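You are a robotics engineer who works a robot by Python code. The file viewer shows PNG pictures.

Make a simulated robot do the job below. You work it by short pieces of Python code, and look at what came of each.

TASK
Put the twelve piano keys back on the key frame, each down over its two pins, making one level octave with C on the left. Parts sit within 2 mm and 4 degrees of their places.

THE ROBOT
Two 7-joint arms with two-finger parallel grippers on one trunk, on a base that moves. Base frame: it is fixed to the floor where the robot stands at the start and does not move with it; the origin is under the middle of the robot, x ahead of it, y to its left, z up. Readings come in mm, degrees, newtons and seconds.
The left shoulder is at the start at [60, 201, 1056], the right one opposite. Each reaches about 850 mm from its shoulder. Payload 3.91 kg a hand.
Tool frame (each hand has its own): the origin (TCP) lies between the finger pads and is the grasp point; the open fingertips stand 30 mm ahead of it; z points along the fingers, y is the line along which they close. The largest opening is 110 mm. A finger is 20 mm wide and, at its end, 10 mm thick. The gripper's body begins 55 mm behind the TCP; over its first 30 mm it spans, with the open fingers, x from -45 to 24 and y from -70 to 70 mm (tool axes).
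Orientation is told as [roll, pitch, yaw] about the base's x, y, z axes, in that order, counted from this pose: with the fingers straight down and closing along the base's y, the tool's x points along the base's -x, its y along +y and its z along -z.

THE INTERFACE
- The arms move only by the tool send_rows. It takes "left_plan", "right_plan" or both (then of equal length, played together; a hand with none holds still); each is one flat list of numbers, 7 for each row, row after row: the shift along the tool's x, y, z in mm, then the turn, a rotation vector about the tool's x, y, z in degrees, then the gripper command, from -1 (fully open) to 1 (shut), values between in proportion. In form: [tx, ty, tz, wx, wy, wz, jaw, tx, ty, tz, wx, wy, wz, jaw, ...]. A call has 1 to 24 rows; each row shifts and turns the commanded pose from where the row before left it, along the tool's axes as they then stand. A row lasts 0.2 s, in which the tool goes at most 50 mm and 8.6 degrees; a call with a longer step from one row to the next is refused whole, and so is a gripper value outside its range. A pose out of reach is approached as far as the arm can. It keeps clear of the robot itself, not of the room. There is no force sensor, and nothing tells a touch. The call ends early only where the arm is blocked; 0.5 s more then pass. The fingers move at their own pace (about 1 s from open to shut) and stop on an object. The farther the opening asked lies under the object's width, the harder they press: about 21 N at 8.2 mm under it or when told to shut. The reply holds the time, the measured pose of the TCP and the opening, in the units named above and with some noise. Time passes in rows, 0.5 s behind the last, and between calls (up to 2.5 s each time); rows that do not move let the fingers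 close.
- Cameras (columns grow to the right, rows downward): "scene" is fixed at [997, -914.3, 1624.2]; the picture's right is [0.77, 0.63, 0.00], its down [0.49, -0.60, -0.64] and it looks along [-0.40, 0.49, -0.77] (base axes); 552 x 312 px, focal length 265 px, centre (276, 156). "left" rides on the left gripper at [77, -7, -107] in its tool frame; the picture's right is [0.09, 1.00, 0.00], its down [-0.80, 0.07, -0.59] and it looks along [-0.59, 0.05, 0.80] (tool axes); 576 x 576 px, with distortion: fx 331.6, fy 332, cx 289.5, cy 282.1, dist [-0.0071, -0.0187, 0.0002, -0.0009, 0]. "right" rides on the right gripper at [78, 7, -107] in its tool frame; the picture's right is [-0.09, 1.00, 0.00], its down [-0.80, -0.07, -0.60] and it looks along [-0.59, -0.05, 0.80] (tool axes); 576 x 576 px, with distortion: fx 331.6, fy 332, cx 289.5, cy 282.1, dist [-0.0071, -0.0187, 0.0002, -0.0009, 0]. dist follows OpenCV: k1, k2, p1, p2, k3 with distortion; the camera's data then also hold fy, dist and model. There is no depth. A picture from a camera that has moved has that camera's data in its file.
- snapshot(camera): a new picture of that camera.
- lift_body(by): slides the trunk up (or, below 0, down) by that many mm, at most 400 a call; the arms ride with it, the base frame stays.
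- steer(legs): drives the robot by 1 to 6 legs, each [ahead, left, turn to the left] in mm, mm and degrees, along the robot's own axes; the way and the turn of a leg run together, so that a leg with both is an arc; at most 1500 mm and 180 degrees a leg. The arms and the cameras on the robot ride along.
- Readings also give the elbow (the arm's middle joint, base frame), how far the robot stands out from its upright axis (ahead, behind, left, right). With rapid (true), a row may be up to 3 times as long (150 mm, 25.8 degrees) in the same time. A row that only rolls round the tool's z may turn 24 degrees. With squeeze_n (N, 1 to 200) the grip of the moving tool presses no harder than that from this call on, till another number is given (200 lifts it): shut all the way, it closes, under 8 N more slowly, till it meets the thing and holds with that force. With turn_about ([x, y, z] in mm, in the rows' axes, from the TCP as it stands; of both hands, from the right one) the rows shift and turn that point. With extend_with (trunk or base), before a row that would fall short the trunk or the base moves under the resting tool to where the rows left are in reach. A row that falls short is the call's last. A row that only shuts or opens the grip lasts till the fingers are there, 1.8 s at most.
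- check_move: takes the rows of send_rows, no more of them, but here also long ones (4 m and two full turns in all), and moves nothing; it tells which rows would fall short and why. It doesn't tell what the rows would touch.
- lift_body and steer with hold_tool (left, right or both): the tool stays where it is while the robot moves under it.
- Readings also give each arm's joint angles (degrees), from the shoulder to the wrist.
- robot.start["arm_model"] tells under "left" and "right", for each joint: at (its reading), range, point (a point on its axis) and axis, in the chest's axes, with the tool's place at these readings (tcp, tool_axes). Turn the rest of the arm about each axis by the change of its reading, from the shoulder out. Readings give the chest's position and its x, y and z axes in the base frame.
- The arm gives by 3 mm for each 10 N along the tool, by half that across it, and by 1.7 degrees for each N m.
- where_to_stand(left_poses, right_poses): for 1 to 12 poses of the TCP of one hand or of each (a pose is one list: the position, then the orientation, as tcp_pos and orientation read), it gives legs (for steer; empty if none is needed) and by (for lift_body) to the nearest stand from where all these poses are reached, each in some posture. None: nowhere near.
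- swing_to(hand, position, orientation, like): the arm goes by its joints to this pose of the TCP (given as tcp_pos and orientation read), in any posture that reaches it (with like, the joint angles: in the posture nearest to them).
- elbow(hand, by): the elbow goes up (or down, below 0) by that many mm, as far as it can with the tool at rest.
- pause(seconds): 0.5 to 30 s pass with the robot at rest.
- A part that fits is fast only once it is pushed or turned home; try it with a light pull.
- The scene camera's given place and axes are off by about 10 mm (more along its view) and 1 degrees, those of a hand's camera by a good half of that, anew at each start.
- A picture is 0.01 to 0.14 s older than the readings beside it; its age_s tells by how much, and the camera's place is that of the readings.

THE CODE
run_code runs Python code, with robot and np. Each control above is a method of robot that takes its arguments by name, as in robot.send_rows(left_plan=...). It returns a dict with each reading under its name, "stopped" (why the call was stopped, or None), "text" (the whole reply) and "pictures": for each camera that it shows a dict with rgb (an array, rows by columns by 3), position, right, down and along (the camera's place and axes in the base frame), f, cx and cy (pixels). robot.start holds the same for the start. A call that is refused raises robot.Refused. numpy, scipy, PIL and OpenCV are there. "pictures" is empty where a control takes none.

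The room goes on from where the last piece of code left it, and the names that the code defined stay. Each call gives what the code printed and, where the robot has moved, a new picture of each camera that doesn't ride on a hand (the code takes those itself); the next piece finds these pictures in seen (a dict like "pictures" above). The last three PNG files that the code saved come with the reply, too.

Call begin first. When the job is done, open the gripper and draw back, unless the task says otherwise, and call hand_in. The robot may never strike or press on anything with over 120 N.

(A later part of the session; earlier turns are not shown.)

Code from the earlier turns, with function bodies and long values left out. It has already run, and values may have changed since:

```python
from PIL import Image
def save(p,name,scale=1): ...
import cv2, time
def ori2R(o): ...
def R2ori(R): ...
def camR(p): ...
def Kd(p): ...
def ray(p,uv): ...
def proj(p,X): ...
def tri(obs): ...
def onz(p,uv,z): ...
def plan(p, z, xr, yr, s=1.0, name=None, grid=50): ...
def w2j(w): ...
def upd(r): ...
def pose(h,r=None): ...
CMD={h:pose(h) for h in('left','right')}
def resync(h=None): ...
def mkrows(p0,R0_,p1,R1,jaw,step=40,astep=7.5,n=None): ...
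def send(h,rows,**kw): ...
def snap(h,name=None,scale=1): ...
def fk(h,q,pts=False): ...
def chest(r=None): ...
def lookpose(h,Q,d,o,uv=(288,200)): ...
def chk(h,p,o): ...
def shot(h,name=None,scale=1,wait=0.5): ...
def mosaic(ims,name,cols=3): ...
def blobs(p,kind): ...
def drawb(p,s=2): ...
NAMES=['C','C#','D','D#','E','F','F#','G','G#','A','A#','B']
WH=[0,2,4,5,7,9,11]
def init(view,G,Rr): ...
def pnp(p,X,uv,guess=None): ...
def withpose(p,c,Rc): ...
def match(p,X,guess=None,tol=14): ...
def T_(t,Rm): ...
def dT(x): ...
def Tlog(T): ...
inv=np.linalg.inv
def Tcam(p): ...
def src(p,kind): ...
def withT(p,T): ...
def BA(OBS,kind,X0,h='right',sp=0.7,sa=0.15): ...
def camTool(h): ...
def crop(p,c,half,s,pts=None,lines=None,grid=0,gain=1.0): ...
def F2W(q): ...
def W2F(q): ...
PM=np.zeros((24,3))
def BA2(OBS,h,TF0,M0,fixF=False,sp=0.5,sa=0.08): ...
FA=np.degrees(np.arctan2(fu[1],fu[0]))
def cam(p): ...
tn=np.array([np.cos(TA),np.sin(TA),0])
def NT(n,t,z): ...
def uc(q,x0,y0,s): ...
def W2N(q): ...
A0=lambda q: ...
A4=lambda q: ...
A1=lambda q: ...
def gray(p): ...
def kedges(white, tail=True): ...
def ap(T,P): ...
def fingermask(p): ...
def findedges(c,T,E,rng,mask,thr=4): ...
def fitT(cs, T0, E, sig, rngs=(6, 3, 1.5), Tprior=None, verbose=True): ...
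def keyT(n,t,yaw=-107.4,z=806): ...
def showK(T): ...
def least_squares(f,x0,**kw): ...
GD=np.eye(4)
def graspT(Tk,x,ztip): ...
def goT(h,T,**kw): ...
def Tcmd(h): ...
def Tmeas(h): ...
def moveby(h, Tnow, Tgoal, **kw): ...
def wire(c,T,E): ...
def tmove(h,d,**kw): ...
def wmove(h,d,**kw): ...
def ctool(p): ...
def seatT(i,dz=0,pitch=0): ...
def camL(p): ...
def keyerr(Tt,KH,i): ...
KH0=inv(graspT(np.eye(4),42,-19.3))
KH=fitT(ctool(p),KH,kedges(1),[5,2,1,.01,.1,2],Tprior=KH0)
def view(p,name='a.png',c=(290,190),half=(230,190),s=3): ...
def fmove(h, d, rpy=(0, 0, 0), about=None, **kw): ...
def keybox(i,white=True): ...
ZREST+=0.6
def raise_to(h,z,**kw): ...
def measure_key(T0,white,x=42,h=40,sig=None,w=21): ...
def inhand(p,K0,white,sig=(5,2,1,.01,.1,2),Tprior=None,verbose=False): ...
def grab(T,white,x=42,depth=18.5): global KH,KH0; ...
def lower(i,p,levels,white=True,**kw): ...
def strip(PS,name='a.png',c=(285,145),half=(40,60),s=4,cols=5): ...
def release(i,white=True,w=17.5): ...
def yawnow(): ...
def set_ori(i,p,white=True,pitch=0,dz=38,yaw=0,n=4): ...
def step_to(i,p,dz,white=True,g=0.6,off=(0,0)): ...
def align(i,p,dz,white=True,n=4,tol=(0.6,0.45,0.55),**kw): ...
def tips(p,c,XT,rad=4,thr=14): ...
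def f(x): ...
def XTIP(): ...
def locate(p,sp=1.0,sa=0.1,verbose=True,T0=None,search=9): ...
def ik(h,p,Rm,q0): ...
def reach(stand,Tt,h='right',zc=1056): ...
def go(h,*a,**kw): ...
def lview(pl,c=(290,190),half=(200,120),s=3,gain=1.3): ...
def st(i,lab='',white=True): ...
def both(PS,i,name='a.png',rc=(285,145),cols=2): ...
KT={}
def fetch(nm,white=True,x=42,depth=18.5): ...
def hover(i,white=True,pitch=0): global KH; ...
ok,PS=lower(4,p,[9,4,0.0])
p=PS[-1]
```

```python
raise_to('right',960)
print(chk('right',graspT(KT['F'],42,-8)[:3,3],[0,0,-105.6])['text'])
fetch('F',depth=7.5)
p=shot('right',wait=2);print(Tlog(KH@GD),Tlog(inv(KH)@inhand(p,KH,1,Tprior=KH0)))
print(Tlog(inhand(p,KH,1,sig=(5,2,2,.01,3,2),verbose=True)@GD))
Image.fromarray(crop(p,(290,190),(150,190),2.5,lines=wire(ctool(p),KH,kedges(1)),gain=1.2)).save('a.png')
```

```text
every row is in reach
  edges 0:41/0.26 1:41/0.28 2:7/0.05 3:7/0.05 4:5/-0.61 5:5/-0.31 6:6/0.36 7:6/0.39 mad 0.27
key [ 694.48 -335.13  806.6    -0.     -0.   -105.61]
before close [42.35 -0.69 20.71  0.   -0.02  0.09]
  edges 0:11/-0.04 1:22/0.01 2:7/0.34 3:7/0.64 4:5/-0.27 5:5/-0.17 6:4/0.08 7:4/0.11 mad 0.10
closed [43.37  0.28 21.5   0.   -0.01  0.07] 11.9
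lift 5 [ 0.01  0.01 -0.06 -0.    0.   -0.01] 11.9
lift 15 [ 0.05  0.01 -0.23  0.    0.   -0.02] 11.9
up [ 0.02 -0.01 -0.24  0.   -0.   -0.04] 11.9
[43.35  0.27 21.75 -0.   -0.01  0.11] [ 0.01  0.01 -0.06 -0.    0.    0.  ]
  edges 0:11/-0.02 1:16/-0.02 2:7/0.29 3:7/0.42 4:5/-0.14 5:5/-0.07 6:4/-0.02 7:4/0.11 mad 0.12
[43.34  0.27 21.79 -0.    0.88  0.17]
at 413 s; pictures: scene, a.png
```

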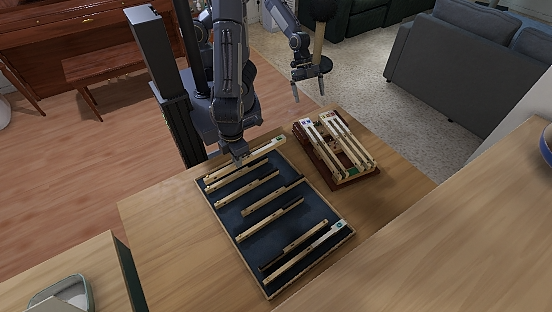

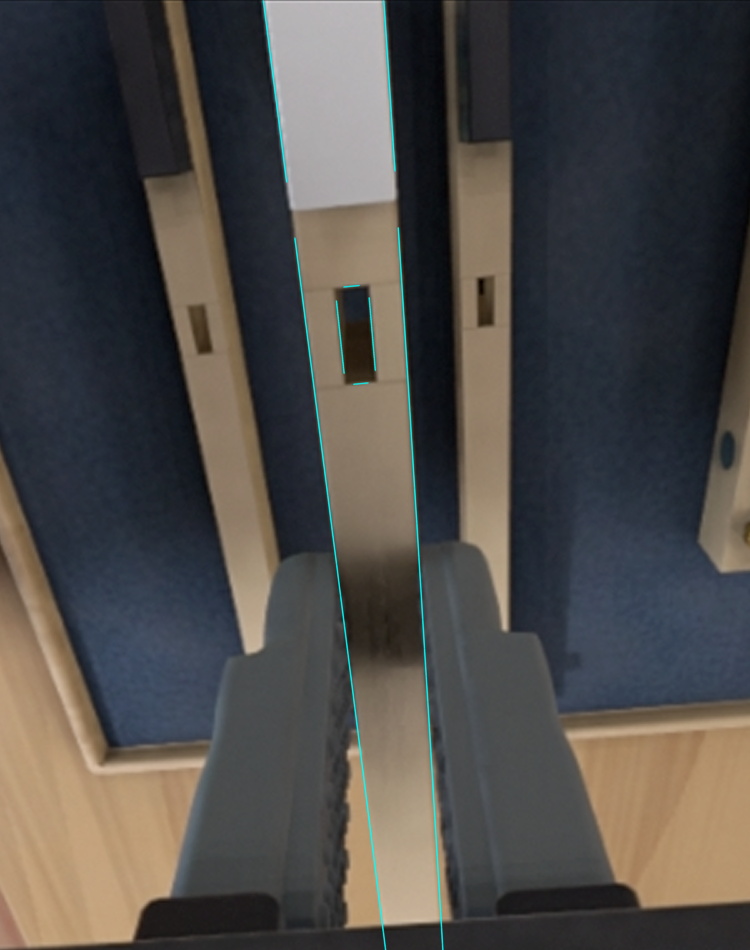

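```python
p=hover(5,pitch=-3);p=set_ori(5,p,pitch=-3,dz=41,n=3);p=align(5,p,34,off=(0,-0.2))
both([p],5,cols=1)
```

```text
80 hole [-1.   -1.88 79.81] front -2.17 72.18 rpy [ 0.18 -3.28  0.12] | c-t [-2.38  1.92  0.12] slip [ 0.49 -0.23 -2.85  0.04] w 11.9 (3, 11, 0.64)
40 hole [ 1.53 -0.78 39.13] front -0.81 32.36 rpy [-0.09 -2.92  0.01] | c-t [-1.99  2.64 -0.88] slip [-0.01  0.   -0.34  0.03] w 11.9 (3, 9, 0.53)
ori hole [ 0.43  0.31 40.41] front 0.21 33.88 rpy [-0.38 -2.83  0.05] | c-t [-1.46  1.99 -1.64] slip [ 0.14 -0.06 -1.13 -0.03] w 11.9 (3, 9, 0.69)
ori hole [-0.19  1.31 41.91] front 1.78 34.82 rpy [ 0.18 -3.05 -0.2 ] | c-t [-1.8   1.15 -0.62] slip [ 0.21 -0.08 -1.35 -0.03] w 11.9 (3, 10, 1.13)
ori hole [-0.34 -0.1  41.02] front -0.77 33.63 rpy [ 0.03 -3.19  0.29] | c-t [-2.23  1.41 -0.45] slip [ 0.12 -0.06 -1.08 -0.03] w 11.9 (3, 11, 0.84)
34.0 hole [-0.29  0.   33.69] front -0.75 26.44 rpy [-0.   -3.13  0.32] | c-t [-2.35  1.19 -0.8 ] slip [ 0.12 -0.03 -0.88 -0.03] w 11.9 (3, 9, 0.59)
at 427 s; pictures: scene, a.png
```

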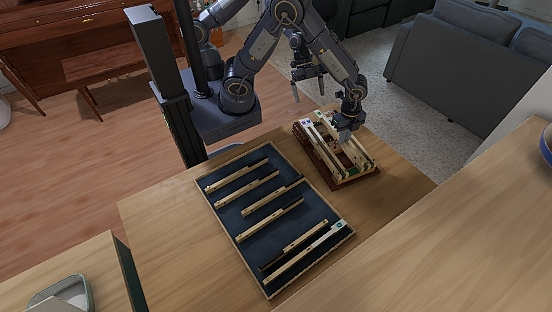

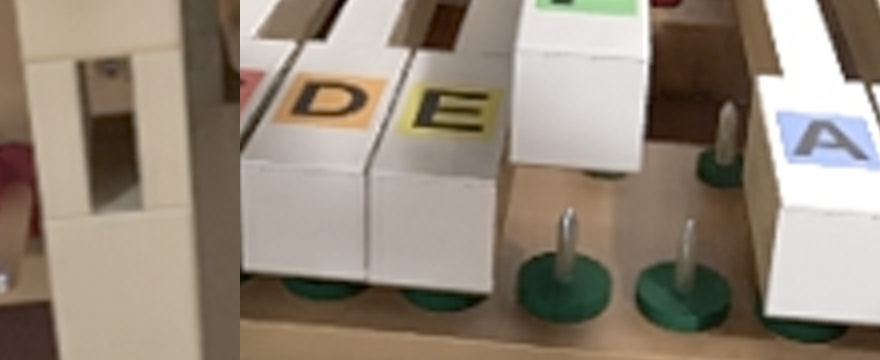

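```python
def set_ori(i,p,white=True,pitch=0,dz=39,yaw=0,n=7,tol=0.1):
    for k in range(n):
        a,b,c=keyerr(p['T'],KH,i);c=c-[0,pitch,yaw]
        if abs(c[2])<tol and abs(c[0])<0.35 and abs(c[1])<0.35 and (k>0 or a[2]>dz-2): break
        hole=ap(KH,[0,0,-22]);g=0.8 if k==0 else 0.5
        if a[2]<dz-2: fmove('right',[0,0,dz-a[2]],step=4);a[2]=dz
        fmove('right',[0,0,0],(0,0,0.9),hole)
        fmove('right',[-g*a[0],-g*a[1],dz-a[2]],(-c[0]*g,-c[1]*g,-c[2]*g-0.9),hole,step=5)
        p=st(i,'ori',white)
    return p
p=set_ori(5,p,pitch=-3,dz=40);p=align(5,p,34,off=(0,-0.2))
both([p],5,cols=1)
```

```text
ori hole [ 0.08 -0.01 40.27] front -0.32 33.42 rpy [-0.27 -2.96  0.13] | c-t [-2.14  0.96 -0.59] slip [ 0.17 -0.05 -1.21 -0.04] w 11.9 (3, 10, 0.7)
ori hole [ 0.7  -0.45 39.97] front -0.44 33.07 rpy [-0.02 -2.97 -0.  ] | c-t [-1.47  1.54 -0.66] slip [ 0.07 -0.01 -0.73 -0.05] w 11.9 (3, 11, 0.55)
34.0 hole [ 0.41 -0.39 34.29] front -0.29 27.44 rpy [-0.02 -2.95 -0.04] | c-t [-1.31  1.66 -0.4 ] slip [ 0.05  0.01 -0.55 -0.04] w 11.9 (3, 10, 0.9)
at 432 s; pictures: scene, a.png
```

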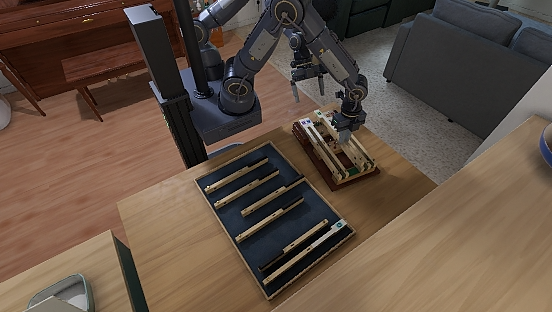

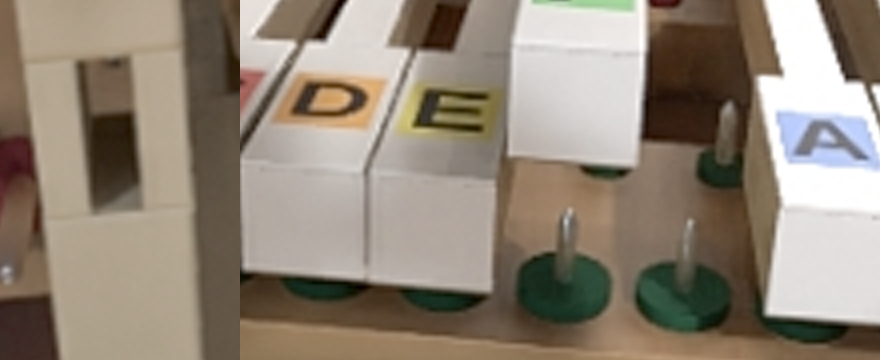

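```python
ok,PS=lower(5,p,[28,23,19,15],off=(0,-0.2));p=PS[-1];both(PS,5)
```

```text
28 hole [-0.22 -0.04 27.82] front -0.07 20.33 rpy [-0.04 -3.23  0.01] | c-t [-1.98  1.34 -0.34] slip [ 0.1  -0.01 -0.7  -0.04] w 11.9 (3, 9, 0.67)
23 hole [-0.46 -0.23 22.42] front -0.10 15.59 rpy [-0.05 -2.95 -0.06] | c-t [-2.13  1.49 -1.12] slip [ 0.03  0.02 -0.44 -0.03] w 11.9 (3, 11, 0.75)
19 hole [-0.13  0.4  19.06] front 0.13 11.86 rpy [ 0.08 -3.1   0.12] | c-t [-2.13  0.85 -0.95] slip [ 0.09 -0.02 -0.7  -0.03] w 11.9 (4, 11, 0.89)
15 hole [ 0.81  0.38 14.98] front 0.36 7.93 rpy [ 0.11 -3.03  0.01] | c-t [-1.19  0.71 -1.07] slip [ 0.07 -0.01 -0.61 -0.03] w 11.9 (4, 8, 0.56)
at 438 s; pictures: scene, a.png
```

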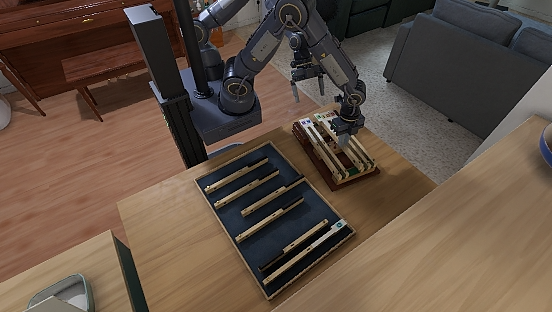

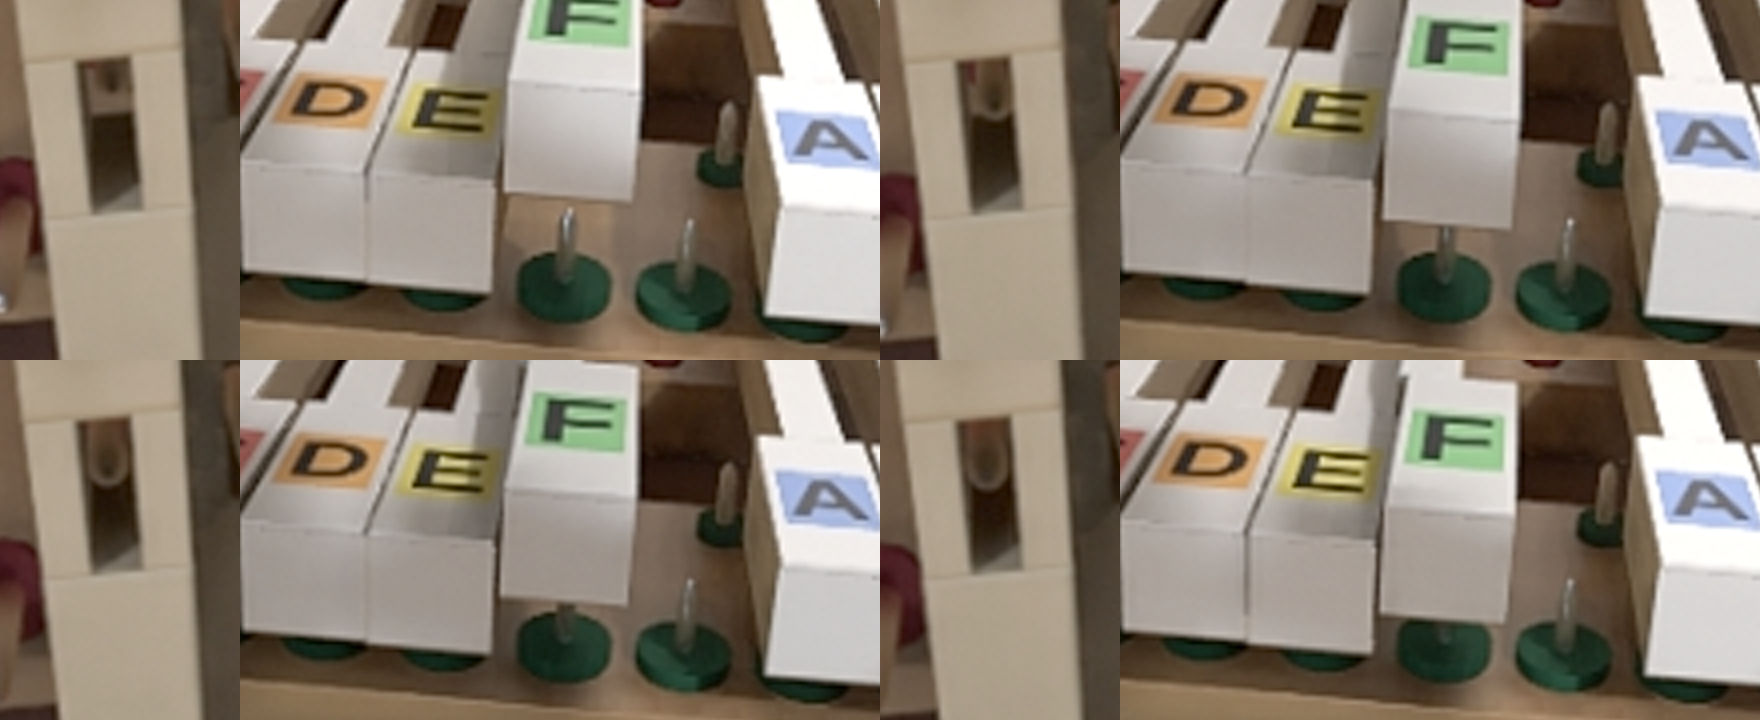

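```python
ok,PS=lower(5,p,[11,7.5],off=(0,-0.1));p=PS[-1];both(PS,5)
Image.fromarray(crop(p,(290,190),(150,190),3,gain=1.4)).save('b.png')
```

```text
11 hole [ 0.54 -0.05 11.21] front 0.16 4.05 rpy [ 0.19 -3.08 -0.09] | c-t [-1.12  1.05 -0.82] slip [ 0.05  0.   -0.48 -0.03] w 11.9 (4, 10, 0.7)
7.5 hole [ 0.43 -0.37  7.19] front -0.19 0.03 rpy [ 0.19 -3.07 -0.08] | c-t [-1.    1.35 -1.15] slip [ 0.15 -0.03 -0.9  -0.05] w 11.9 (4, 9, 0.96)
at 440 s; pictures: scene, a.png, b.png
```

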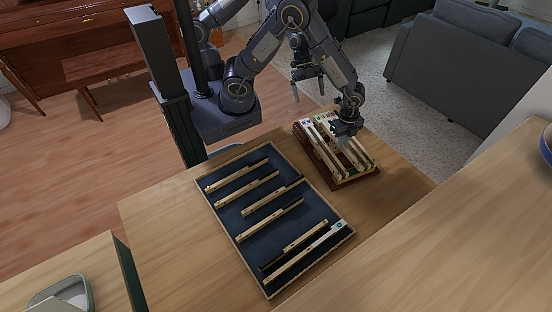

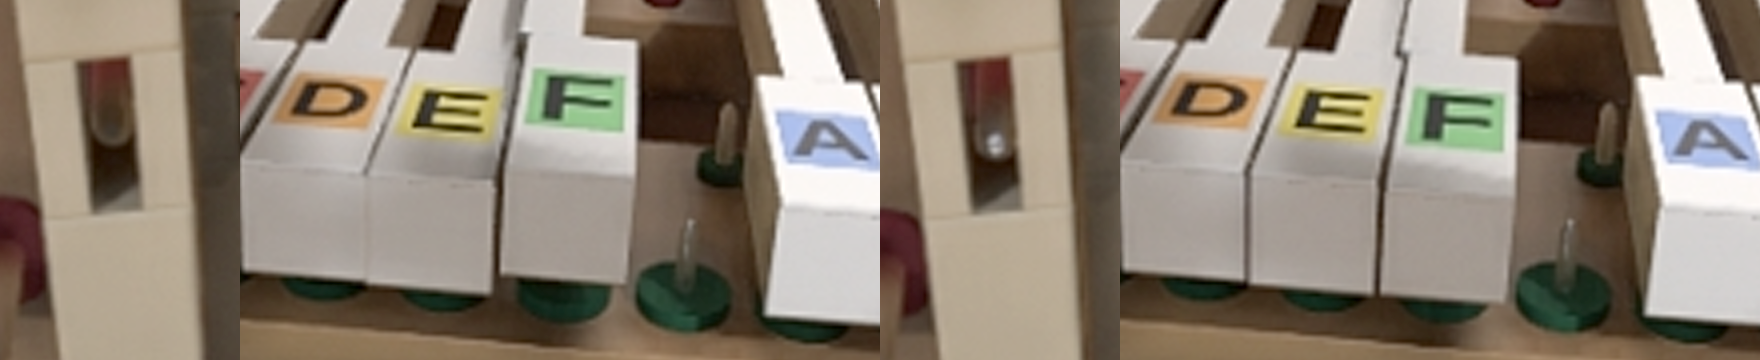

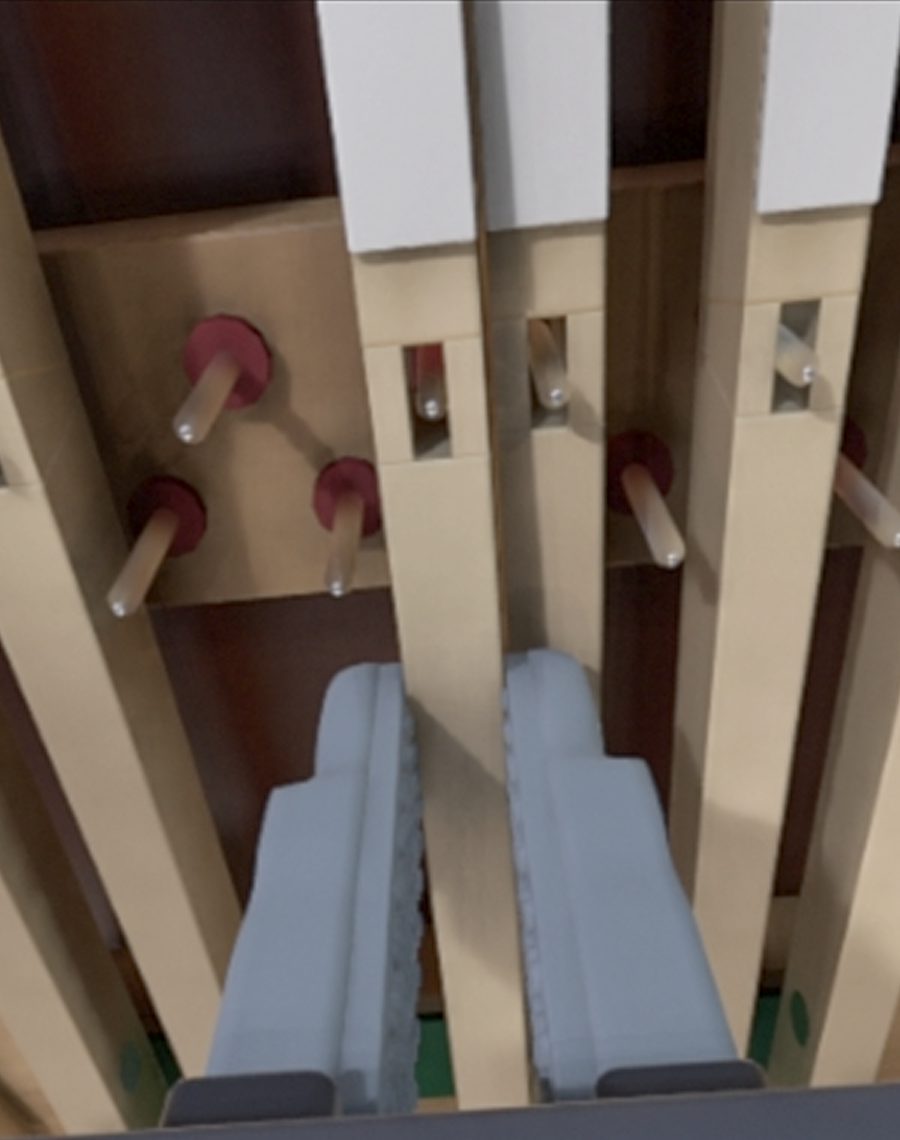

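```python
go('right',w=17,quiet=True);p=shot('right',wait=1);p['L']=snap('left')
wmove('right',[0,0,45],step=10,quiet=True)
Image.fromarray(crop(p,(290,190),(150,190),3,gain=1.4)).save('b.png')
Image.fromarray(lview(snap('left'),(290,230),(160,110),5)).save('a.png')
```

```text
at 444 s; pictures: scene, b.png, a.png
```

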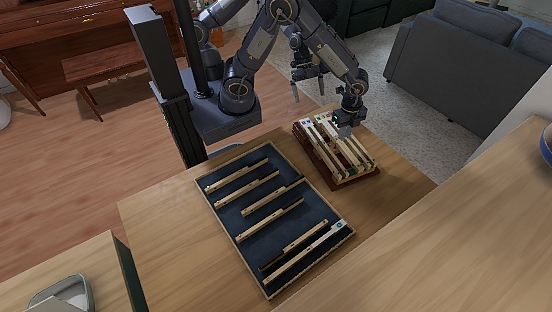

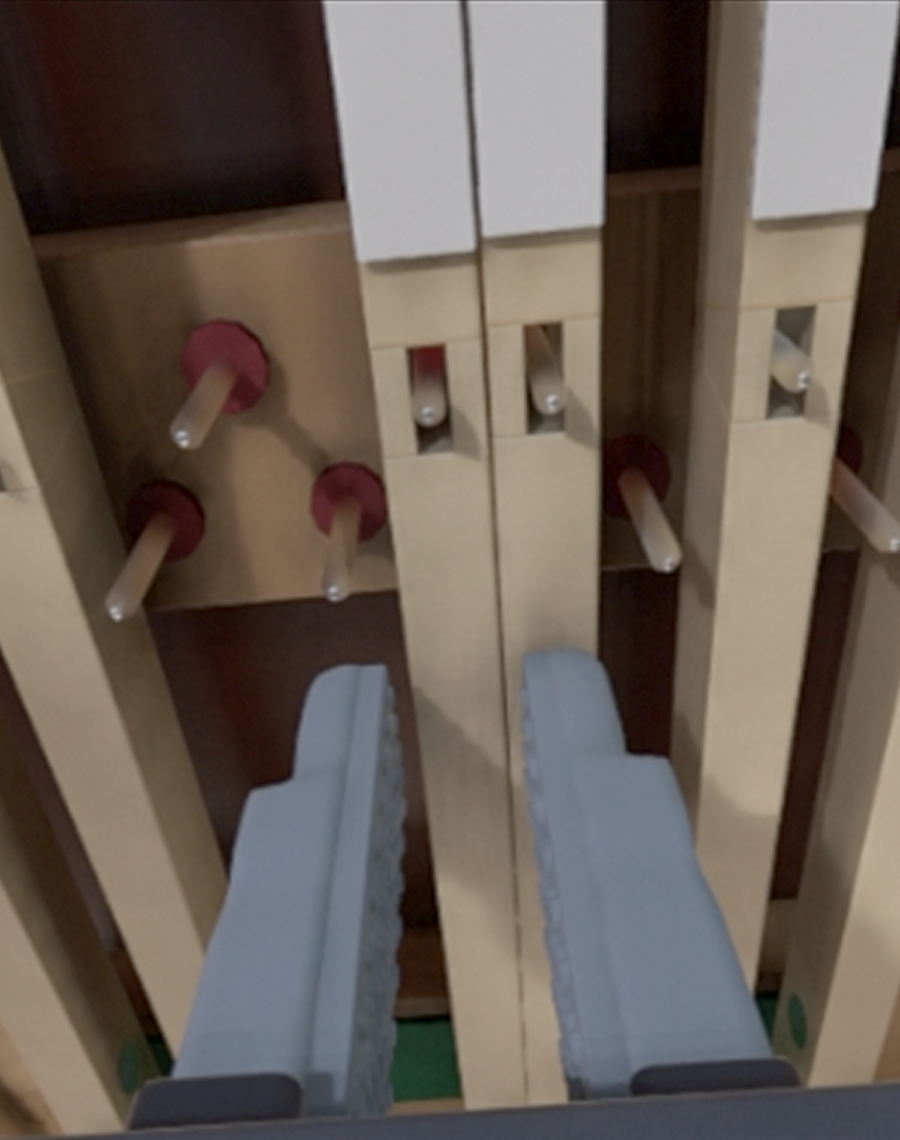

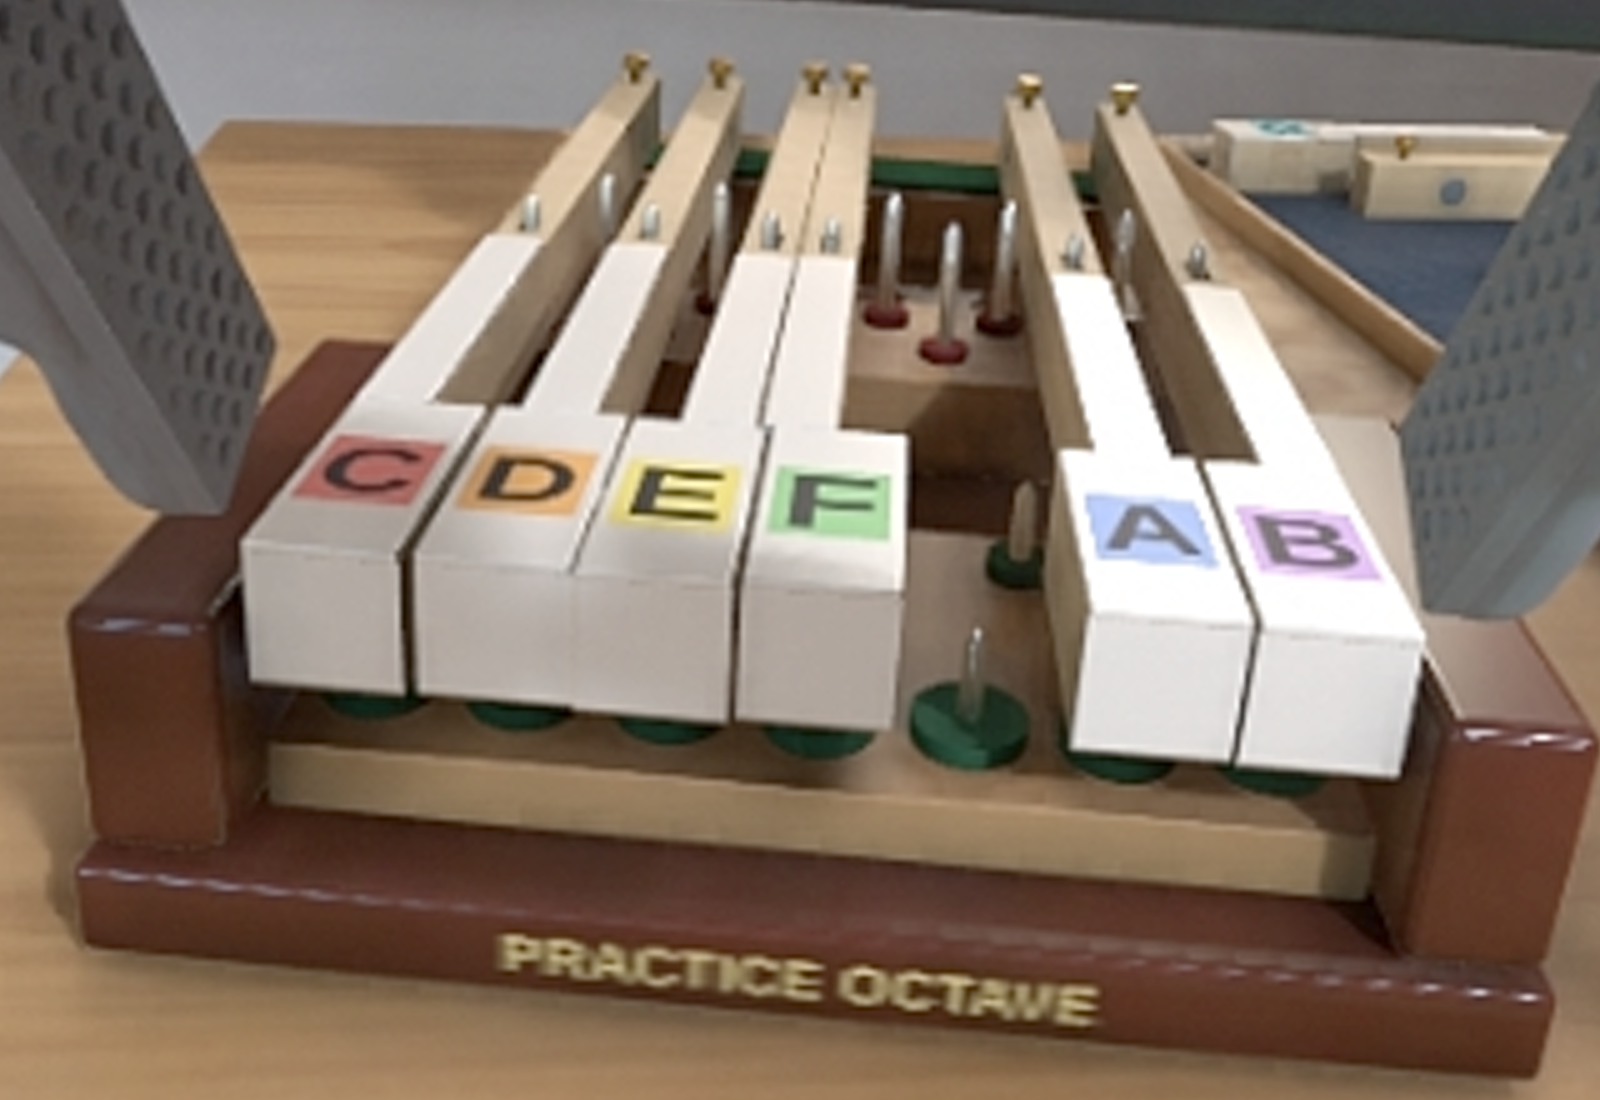

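```python
raise_to('right',960)
print(chk('right',graspT(KT['G'],42,-18)[:3,3],[0,0,-105.6])['text'])
fetch('G')
go('right',CMD['right'][0]-tn*80+[0,0,10],step=20,quiet=True)
p=hover(7,pitch=-1);p=set_ori(7,p,pitch=-1);p=align(7,p,32)
ok,PS=lower(7,p,[27.5]);p=PS[-1];both(PS,7,cols=1)
```

```text
every row is in reach
  edges 0:41/0.39 1:41/0.41 2:7/0.22 3:7/0.12 4:5/0.08 5:5/0.02 6:5/0.34 7:6/0.53 mad 0.37
key [1027.43 -324.5   806.6    -0.     -0.   -105.56]
before close [42.67 -1.17  9.26  0.   -0.05 -0.04]
  edges 0:9/0.09 1:17/0.04 2:7/0.38 3:7/0.35 4:5/-0.38 5:5/-0.25 6:4/-0.12 7:4/0.08 mad 0.19
closed [42.63  0.28  9.69 -0.   -0.04  0.11] 11.6
lift 5 [-0.02  0.01  0.03 -0.    0.   -0.  ] 11.6
lift 15 [ 0.03 -0.01 -0.26 -0.    0.   -0.  ] 11.6
up [ 0.02  0.01 -0.19 -0.    0.02  0.02] 11.6
80 hole [-2.76 -2.36 80.58] front -2.24 77.97 rpy [-0.2  -1.13 -0.05] | c-t [-3.2   2.28  0.73] slip [ 0.1  -0.03 -0.61  0.01] w 11.6 (1, 9, 0.38)
40 hole [ 1.4  -0.07 39.29] front -0.73 36.44 rpy [ 0.12 -1.22  0.28] | c-t [-2.33  2.19  0.18] slip [ 0.07 -0.03 -0.51 -0.02] w 11.6 (1, 10, 0.37)
ori hole [-0.53  0.55 39.04] front 0.56 37.07 rpy [ 0.19 -0.84 -0.01] | c-t [-3.02  1.77  0.06] slip [ 0.05 -0.01 -0.45 -0.01] w 11.6 (1, 9, 0.69)
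32.0 hole [ 0.12 -0.42 33.07] front -0.59 31.22 rpy [ 0.18 -0.79  0.07] | c-t [-2.65  2.34  1.09] slip [ 0.08 -0.01 -0.47 -0.03] w 11.6 (1, 10, 0.57)
27.5 hole [ 1.22  0.83 26.13] front 0.50 24.52 rpy [ 0.21 -0.69  0.14] | c-t [-1.45  1.25 -0.38] slip [ 0.09 -0.01 -0.54 -0.04] w 11.6 (1, 11, 0.38)
at 472 s; pictures: scene, a.png
```

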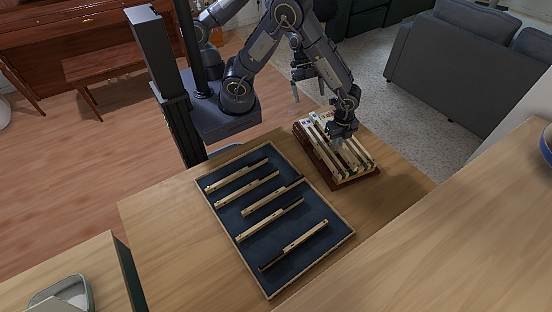

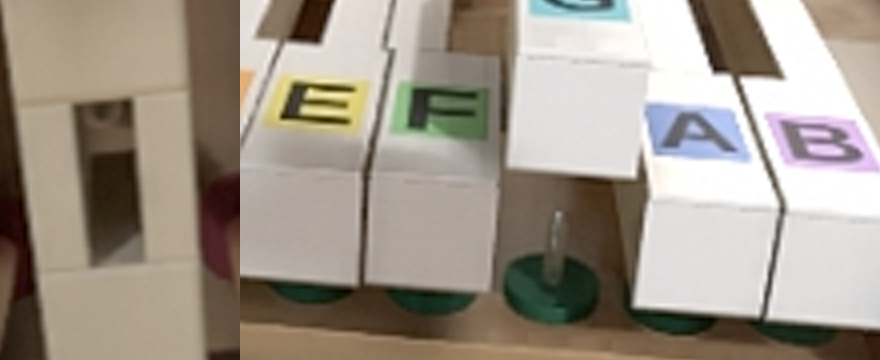

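```python
ok,PS=lower(7,p,[22,17]);p=PS[-1];both(PS,7)
```

```text
22 hole [ 0.71  0.21 21.93] front 0.18 20.18 rpy [ 0.17 -0.75  0.02] | c-t [-1.45  1.57 -0.4 ] slip [ 0.07 -0.01 -0.46 -0.03] w 11.6 (1, 10, 0.79)
17 hole [ 0.31 -0.06 16.95] front -0.31 14.95 rpy [ 0.19 -0.86  0.11] | c-t [-1.6   1.68 -0.36] slip [ 0.03  0.   -0.32 -0.03] w 11.6 (1, 9, 0.88)
at 475 s; pictures: scene, a.png
```

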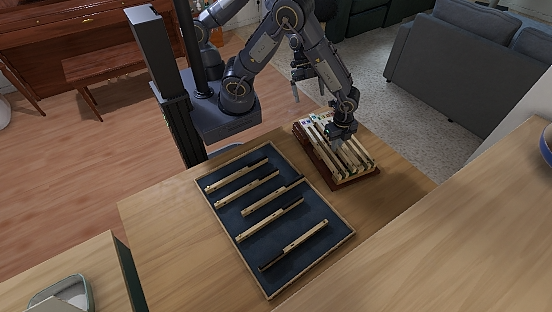

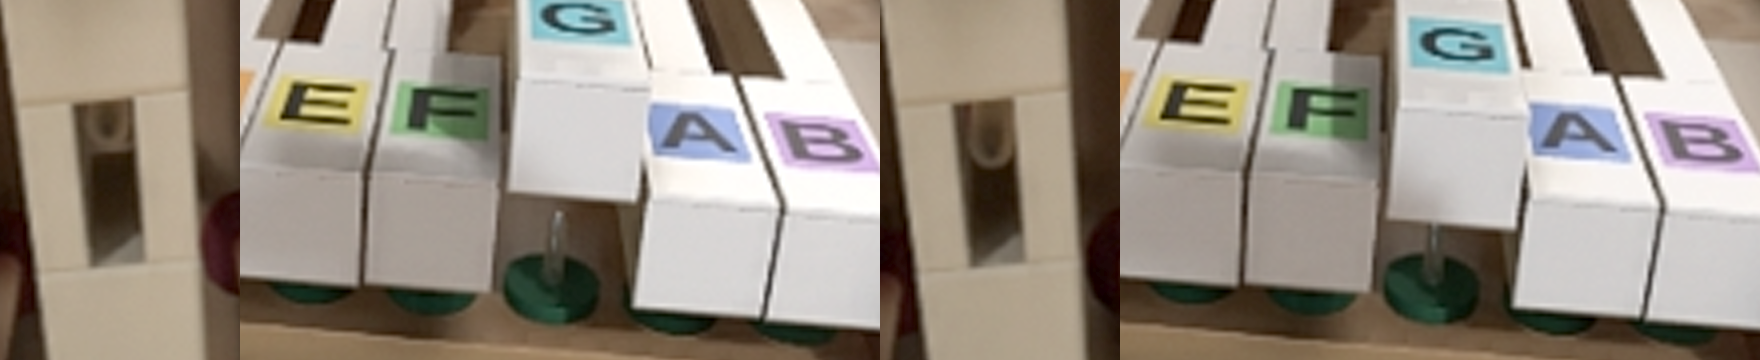

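```python
ok,PS=lower(7,p,[10,4.5,0.3],off=(-0.3,0));p=PS[-1]
if ok: PS.append(release(7,w=16.5))
both(PS,7)
```

```text
10 hole [-0.05 -0.38 10.21] front -0.42 8.79 rpy [ 0.26 -0.6   0.02] | c-t [-1.53  2.14 -0.35] slip [ 0.01  0.03 -0.24 -0.05] w 11.6 (2, 10, 0.52)
4.5 hole [-0.14 -0.02  4.  ] front -0.36 2.40 rpy [ 0.21 -0.69  0.15] | c-t [-1.56  1.82 -0.79] slip [ 0.    0.03 -0.19 -0.05] w 11.6 (2, 11, 0.33)
0.3 hole [-0.5   0.37  1.41] front -0.09 -0.35 rpy [ 0.18 -0.75  0.2 ] | c-t [-1.88  1.39  0.38] slip [-0.02  0.02 -0.15 -0.04] w 11.6 (2, 10, 0.82)
rel hole [-1.16  0.81  0.45] front 0.42 -0.98 rpy [-0.03 -0.62  0.17] | c-t [-2.47  0.84 -0.68] slip [ 1.   -0.5  -0.83  0.08] w 16.7 (2, 9, 0.38)
settled [-0.39  0.33 -0.36 -0.03 -0.6   0.25]
at 481 s; pictures: scene, a.png
```

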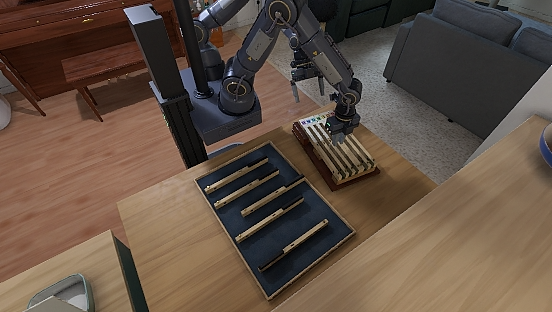

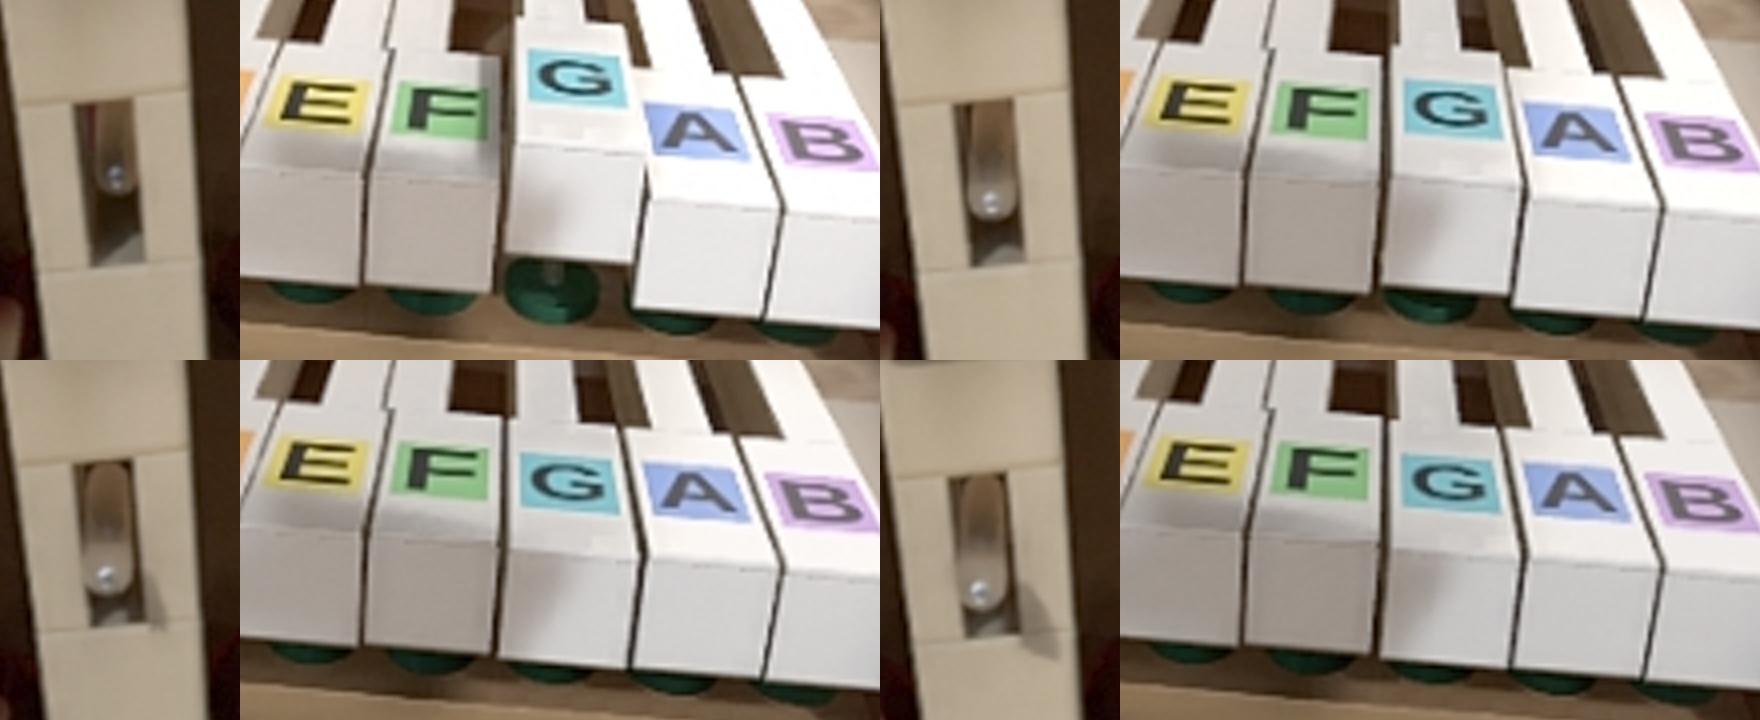

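```python
raise_to('right',930)
go('right',F2W([150,0,935]),[0,0,FA],w=110,quiet=True);pa=shot('right');locate(pa)
go('right',F2W([90,0,925]),[0,0,FA],quiet=True);pb=shot('right');locate(pb)
def planF(c,z,ur,vr,s):
    us=np.arange(ur[1],ur[0],-1/s);vs=np.arange(vr[1],vr[0],-1/s);V,U=np.meshgrid(vs,us)
    uv=proj(c,F2W(np.c_[U.ravel(),V.ravel(),np.full(U.size,z)])).astype(np.float32).reshape(U.shape+(2,))
    im=np.ascontiguousarray(cv2.remap(c['rgb'].astype(np.uint8),uv[...,0],uv[...,1],cv2.INTER_CUBIC))
    return im,us,vs
im,us,vs=planF(camL(pa),ZREST-0.6,(60,310),(-90,90),5);im2,us2,vs2=planF(camL(pb),ZREST+1,(0,250),(-90,90),5)
Image.fromarray(np.hstack([im,im2])).save('a.png')
WT={}
for i in WH:
    T=fitT([camL(pa),camL(pb)],seatT(i,-0.6),kedges(1),[2,2,.01,.01,.01,1],rngs=(3,2,1.5),verbose=False);WT[i]=T;d=Tlog(inv(seatT(i))@T)
    print(NAMES[i],'du %.2f dv %.2f yaw %.2f  v@29 %.2f v@298 %.2f'%(d[0],d[1],d[5],d[1]-104*np.radians(d[5]),d[1]+165*np.radians(d[5])))
```

```text
loc (2, 11, 0.33) corr [ 0.2  -0.04 -0.34 -0.01 -0.07  0.06]
  loc (3, 10, 0.52) corr [-0.96  0.68  0.96  0.   -0.01 -0.04]
C du -0.39 dv 0.54 yaw -0.09  v@29 0.71 v@298 0.27
D du 0.15 dv 0.48 yaw 0.22  v@29 0.09 v@298 1.11
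E du -0.64 dv -0.16 yaw -0.28  v@29 0.34 v@298 -0.96
F du 0.56 dv -0.04 yaw -0.20  v@29 0.32 v@298 -0.61
G du -0.61 dv 0.15 yaw 0.17  v@29 -0.15 v@298 0.64
A du 0.01 dv 0.11 yaw 0.23  v@29 -0.31 v@298 0.78
B du -0.64 dv -0.60 yaw -0.12  v@29 -0.39 v@298 -0.94
at 485 s; pictures: scene, a.png
```

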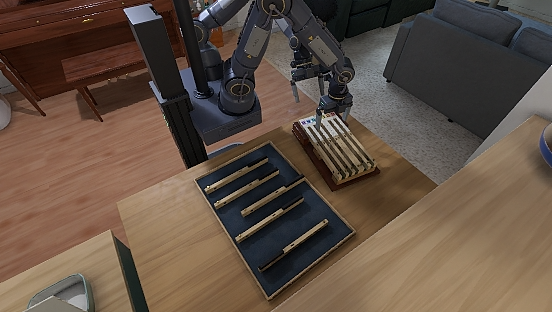

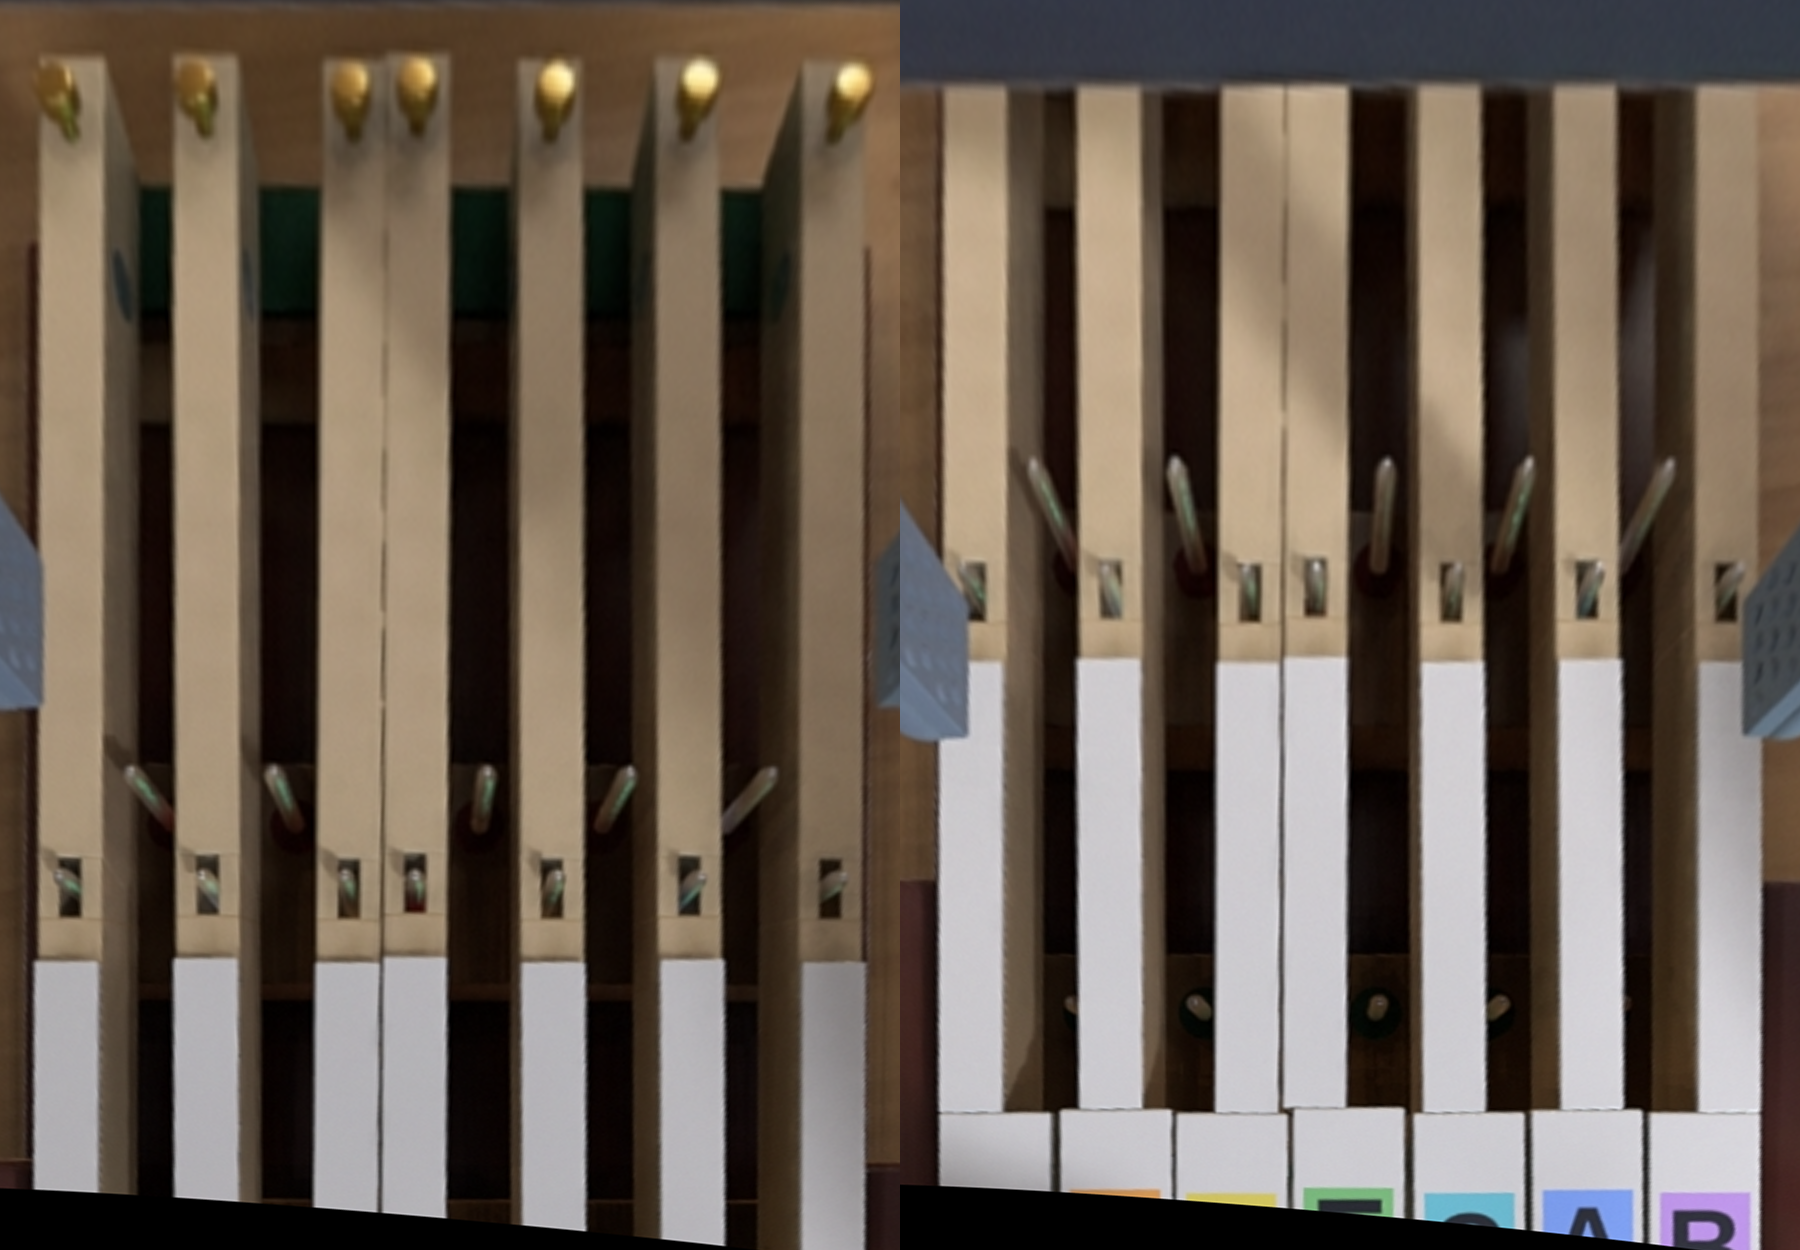

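```python
fetch('b2',white=False,depth=7.5)
PIT=-3.5
p=hover(3,False,pitch=PIT);p=set_ori(3,p,False,pitch=PIT,dz=40)
p=align(3,p,34,False,off=(1.2,0.1),tol=(2.0,0.5,0.5))
def bothb(PS,i,name='a.png',cols=2):
    ims=[]
    for q in PS:
        u=proj(q['L'],F2W([30,PM[i,1],853]))
        ims.append(np.hstack([crop(q,(285,135),(30,45),4,gain=1.4),lview(q['L'],u,(64,36),5)]))
    mosaic(ims,name,cols)
bothb([p],3,cols=1);view(p,'b.png')
```

```text
edges 0:41/0.19 1:41/0.24 2:7/0.23 3:7/0.13 4:5/0.09 5:5/0.10 mad 0.20
key [ 650.95 -358.28  806.6    -0.     -0.   -105.52]
before close [42.52  0.66 21.98 -0.1  -0.21  0.29]
  edges 0:17/0.01 1:27/0.05 2:7/0.35 3:7/0.59 4:5/-0.24 5:5/-0.17 mad 0.09
closed [43.06  0.4  21.47 -0.   -0.2   0.3 ] 11.9
lift 5 [ 0.   -0.01 -0.05  0.   -0.    0.01] 11.9
lift 15 [ 0.06 -0.03 -0.38  0.   -0.    0.02] 11.9
up [ 0.08 -0.06 -0.64  0.    0.   -0.01] 11.9
80 hole [-0.9  -3.07 79.45] front -3.75 72.78 rpy [ 0.05 -3.82  0.39] | c-t [-2.56  2.81 -0.2 ] slip [ 0.19  0.   -0.77  0.05] w 11.9 (1, 10, 0.57)
40 hole [ 1.94 -0.23 40.02] front -0.03 34.19 rpy [-0.16 -3.34 -0.11] | c-t [-1.82  3.02 -0.41] slip [ 0.37 -0.14 -1.66  0.1 ] w 11.9 (1, 8, 0.49)
34.0 hole [ 1.83  0.61 34.78] front 0.68 28.84 rpy [-0.07 -3.41 -0.04] | c-t [-1.49  2.41  0.4 ] slip [ 0.16  0.03 -0.75  0.06] w 11.9 (1, 9, 0.46)
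35.0 hole [ 1.35  0.34 34.09] front 0.40 28.19 rpy [-0.07 -3.38 -0.03] | c-t [-1.62  2.36 -0.51] slip [-0.03  0.09 -0.    0.07] w 11.9 (1, 10, 0.5)
at 510 s; pictures: scene, a.png, b.png
```

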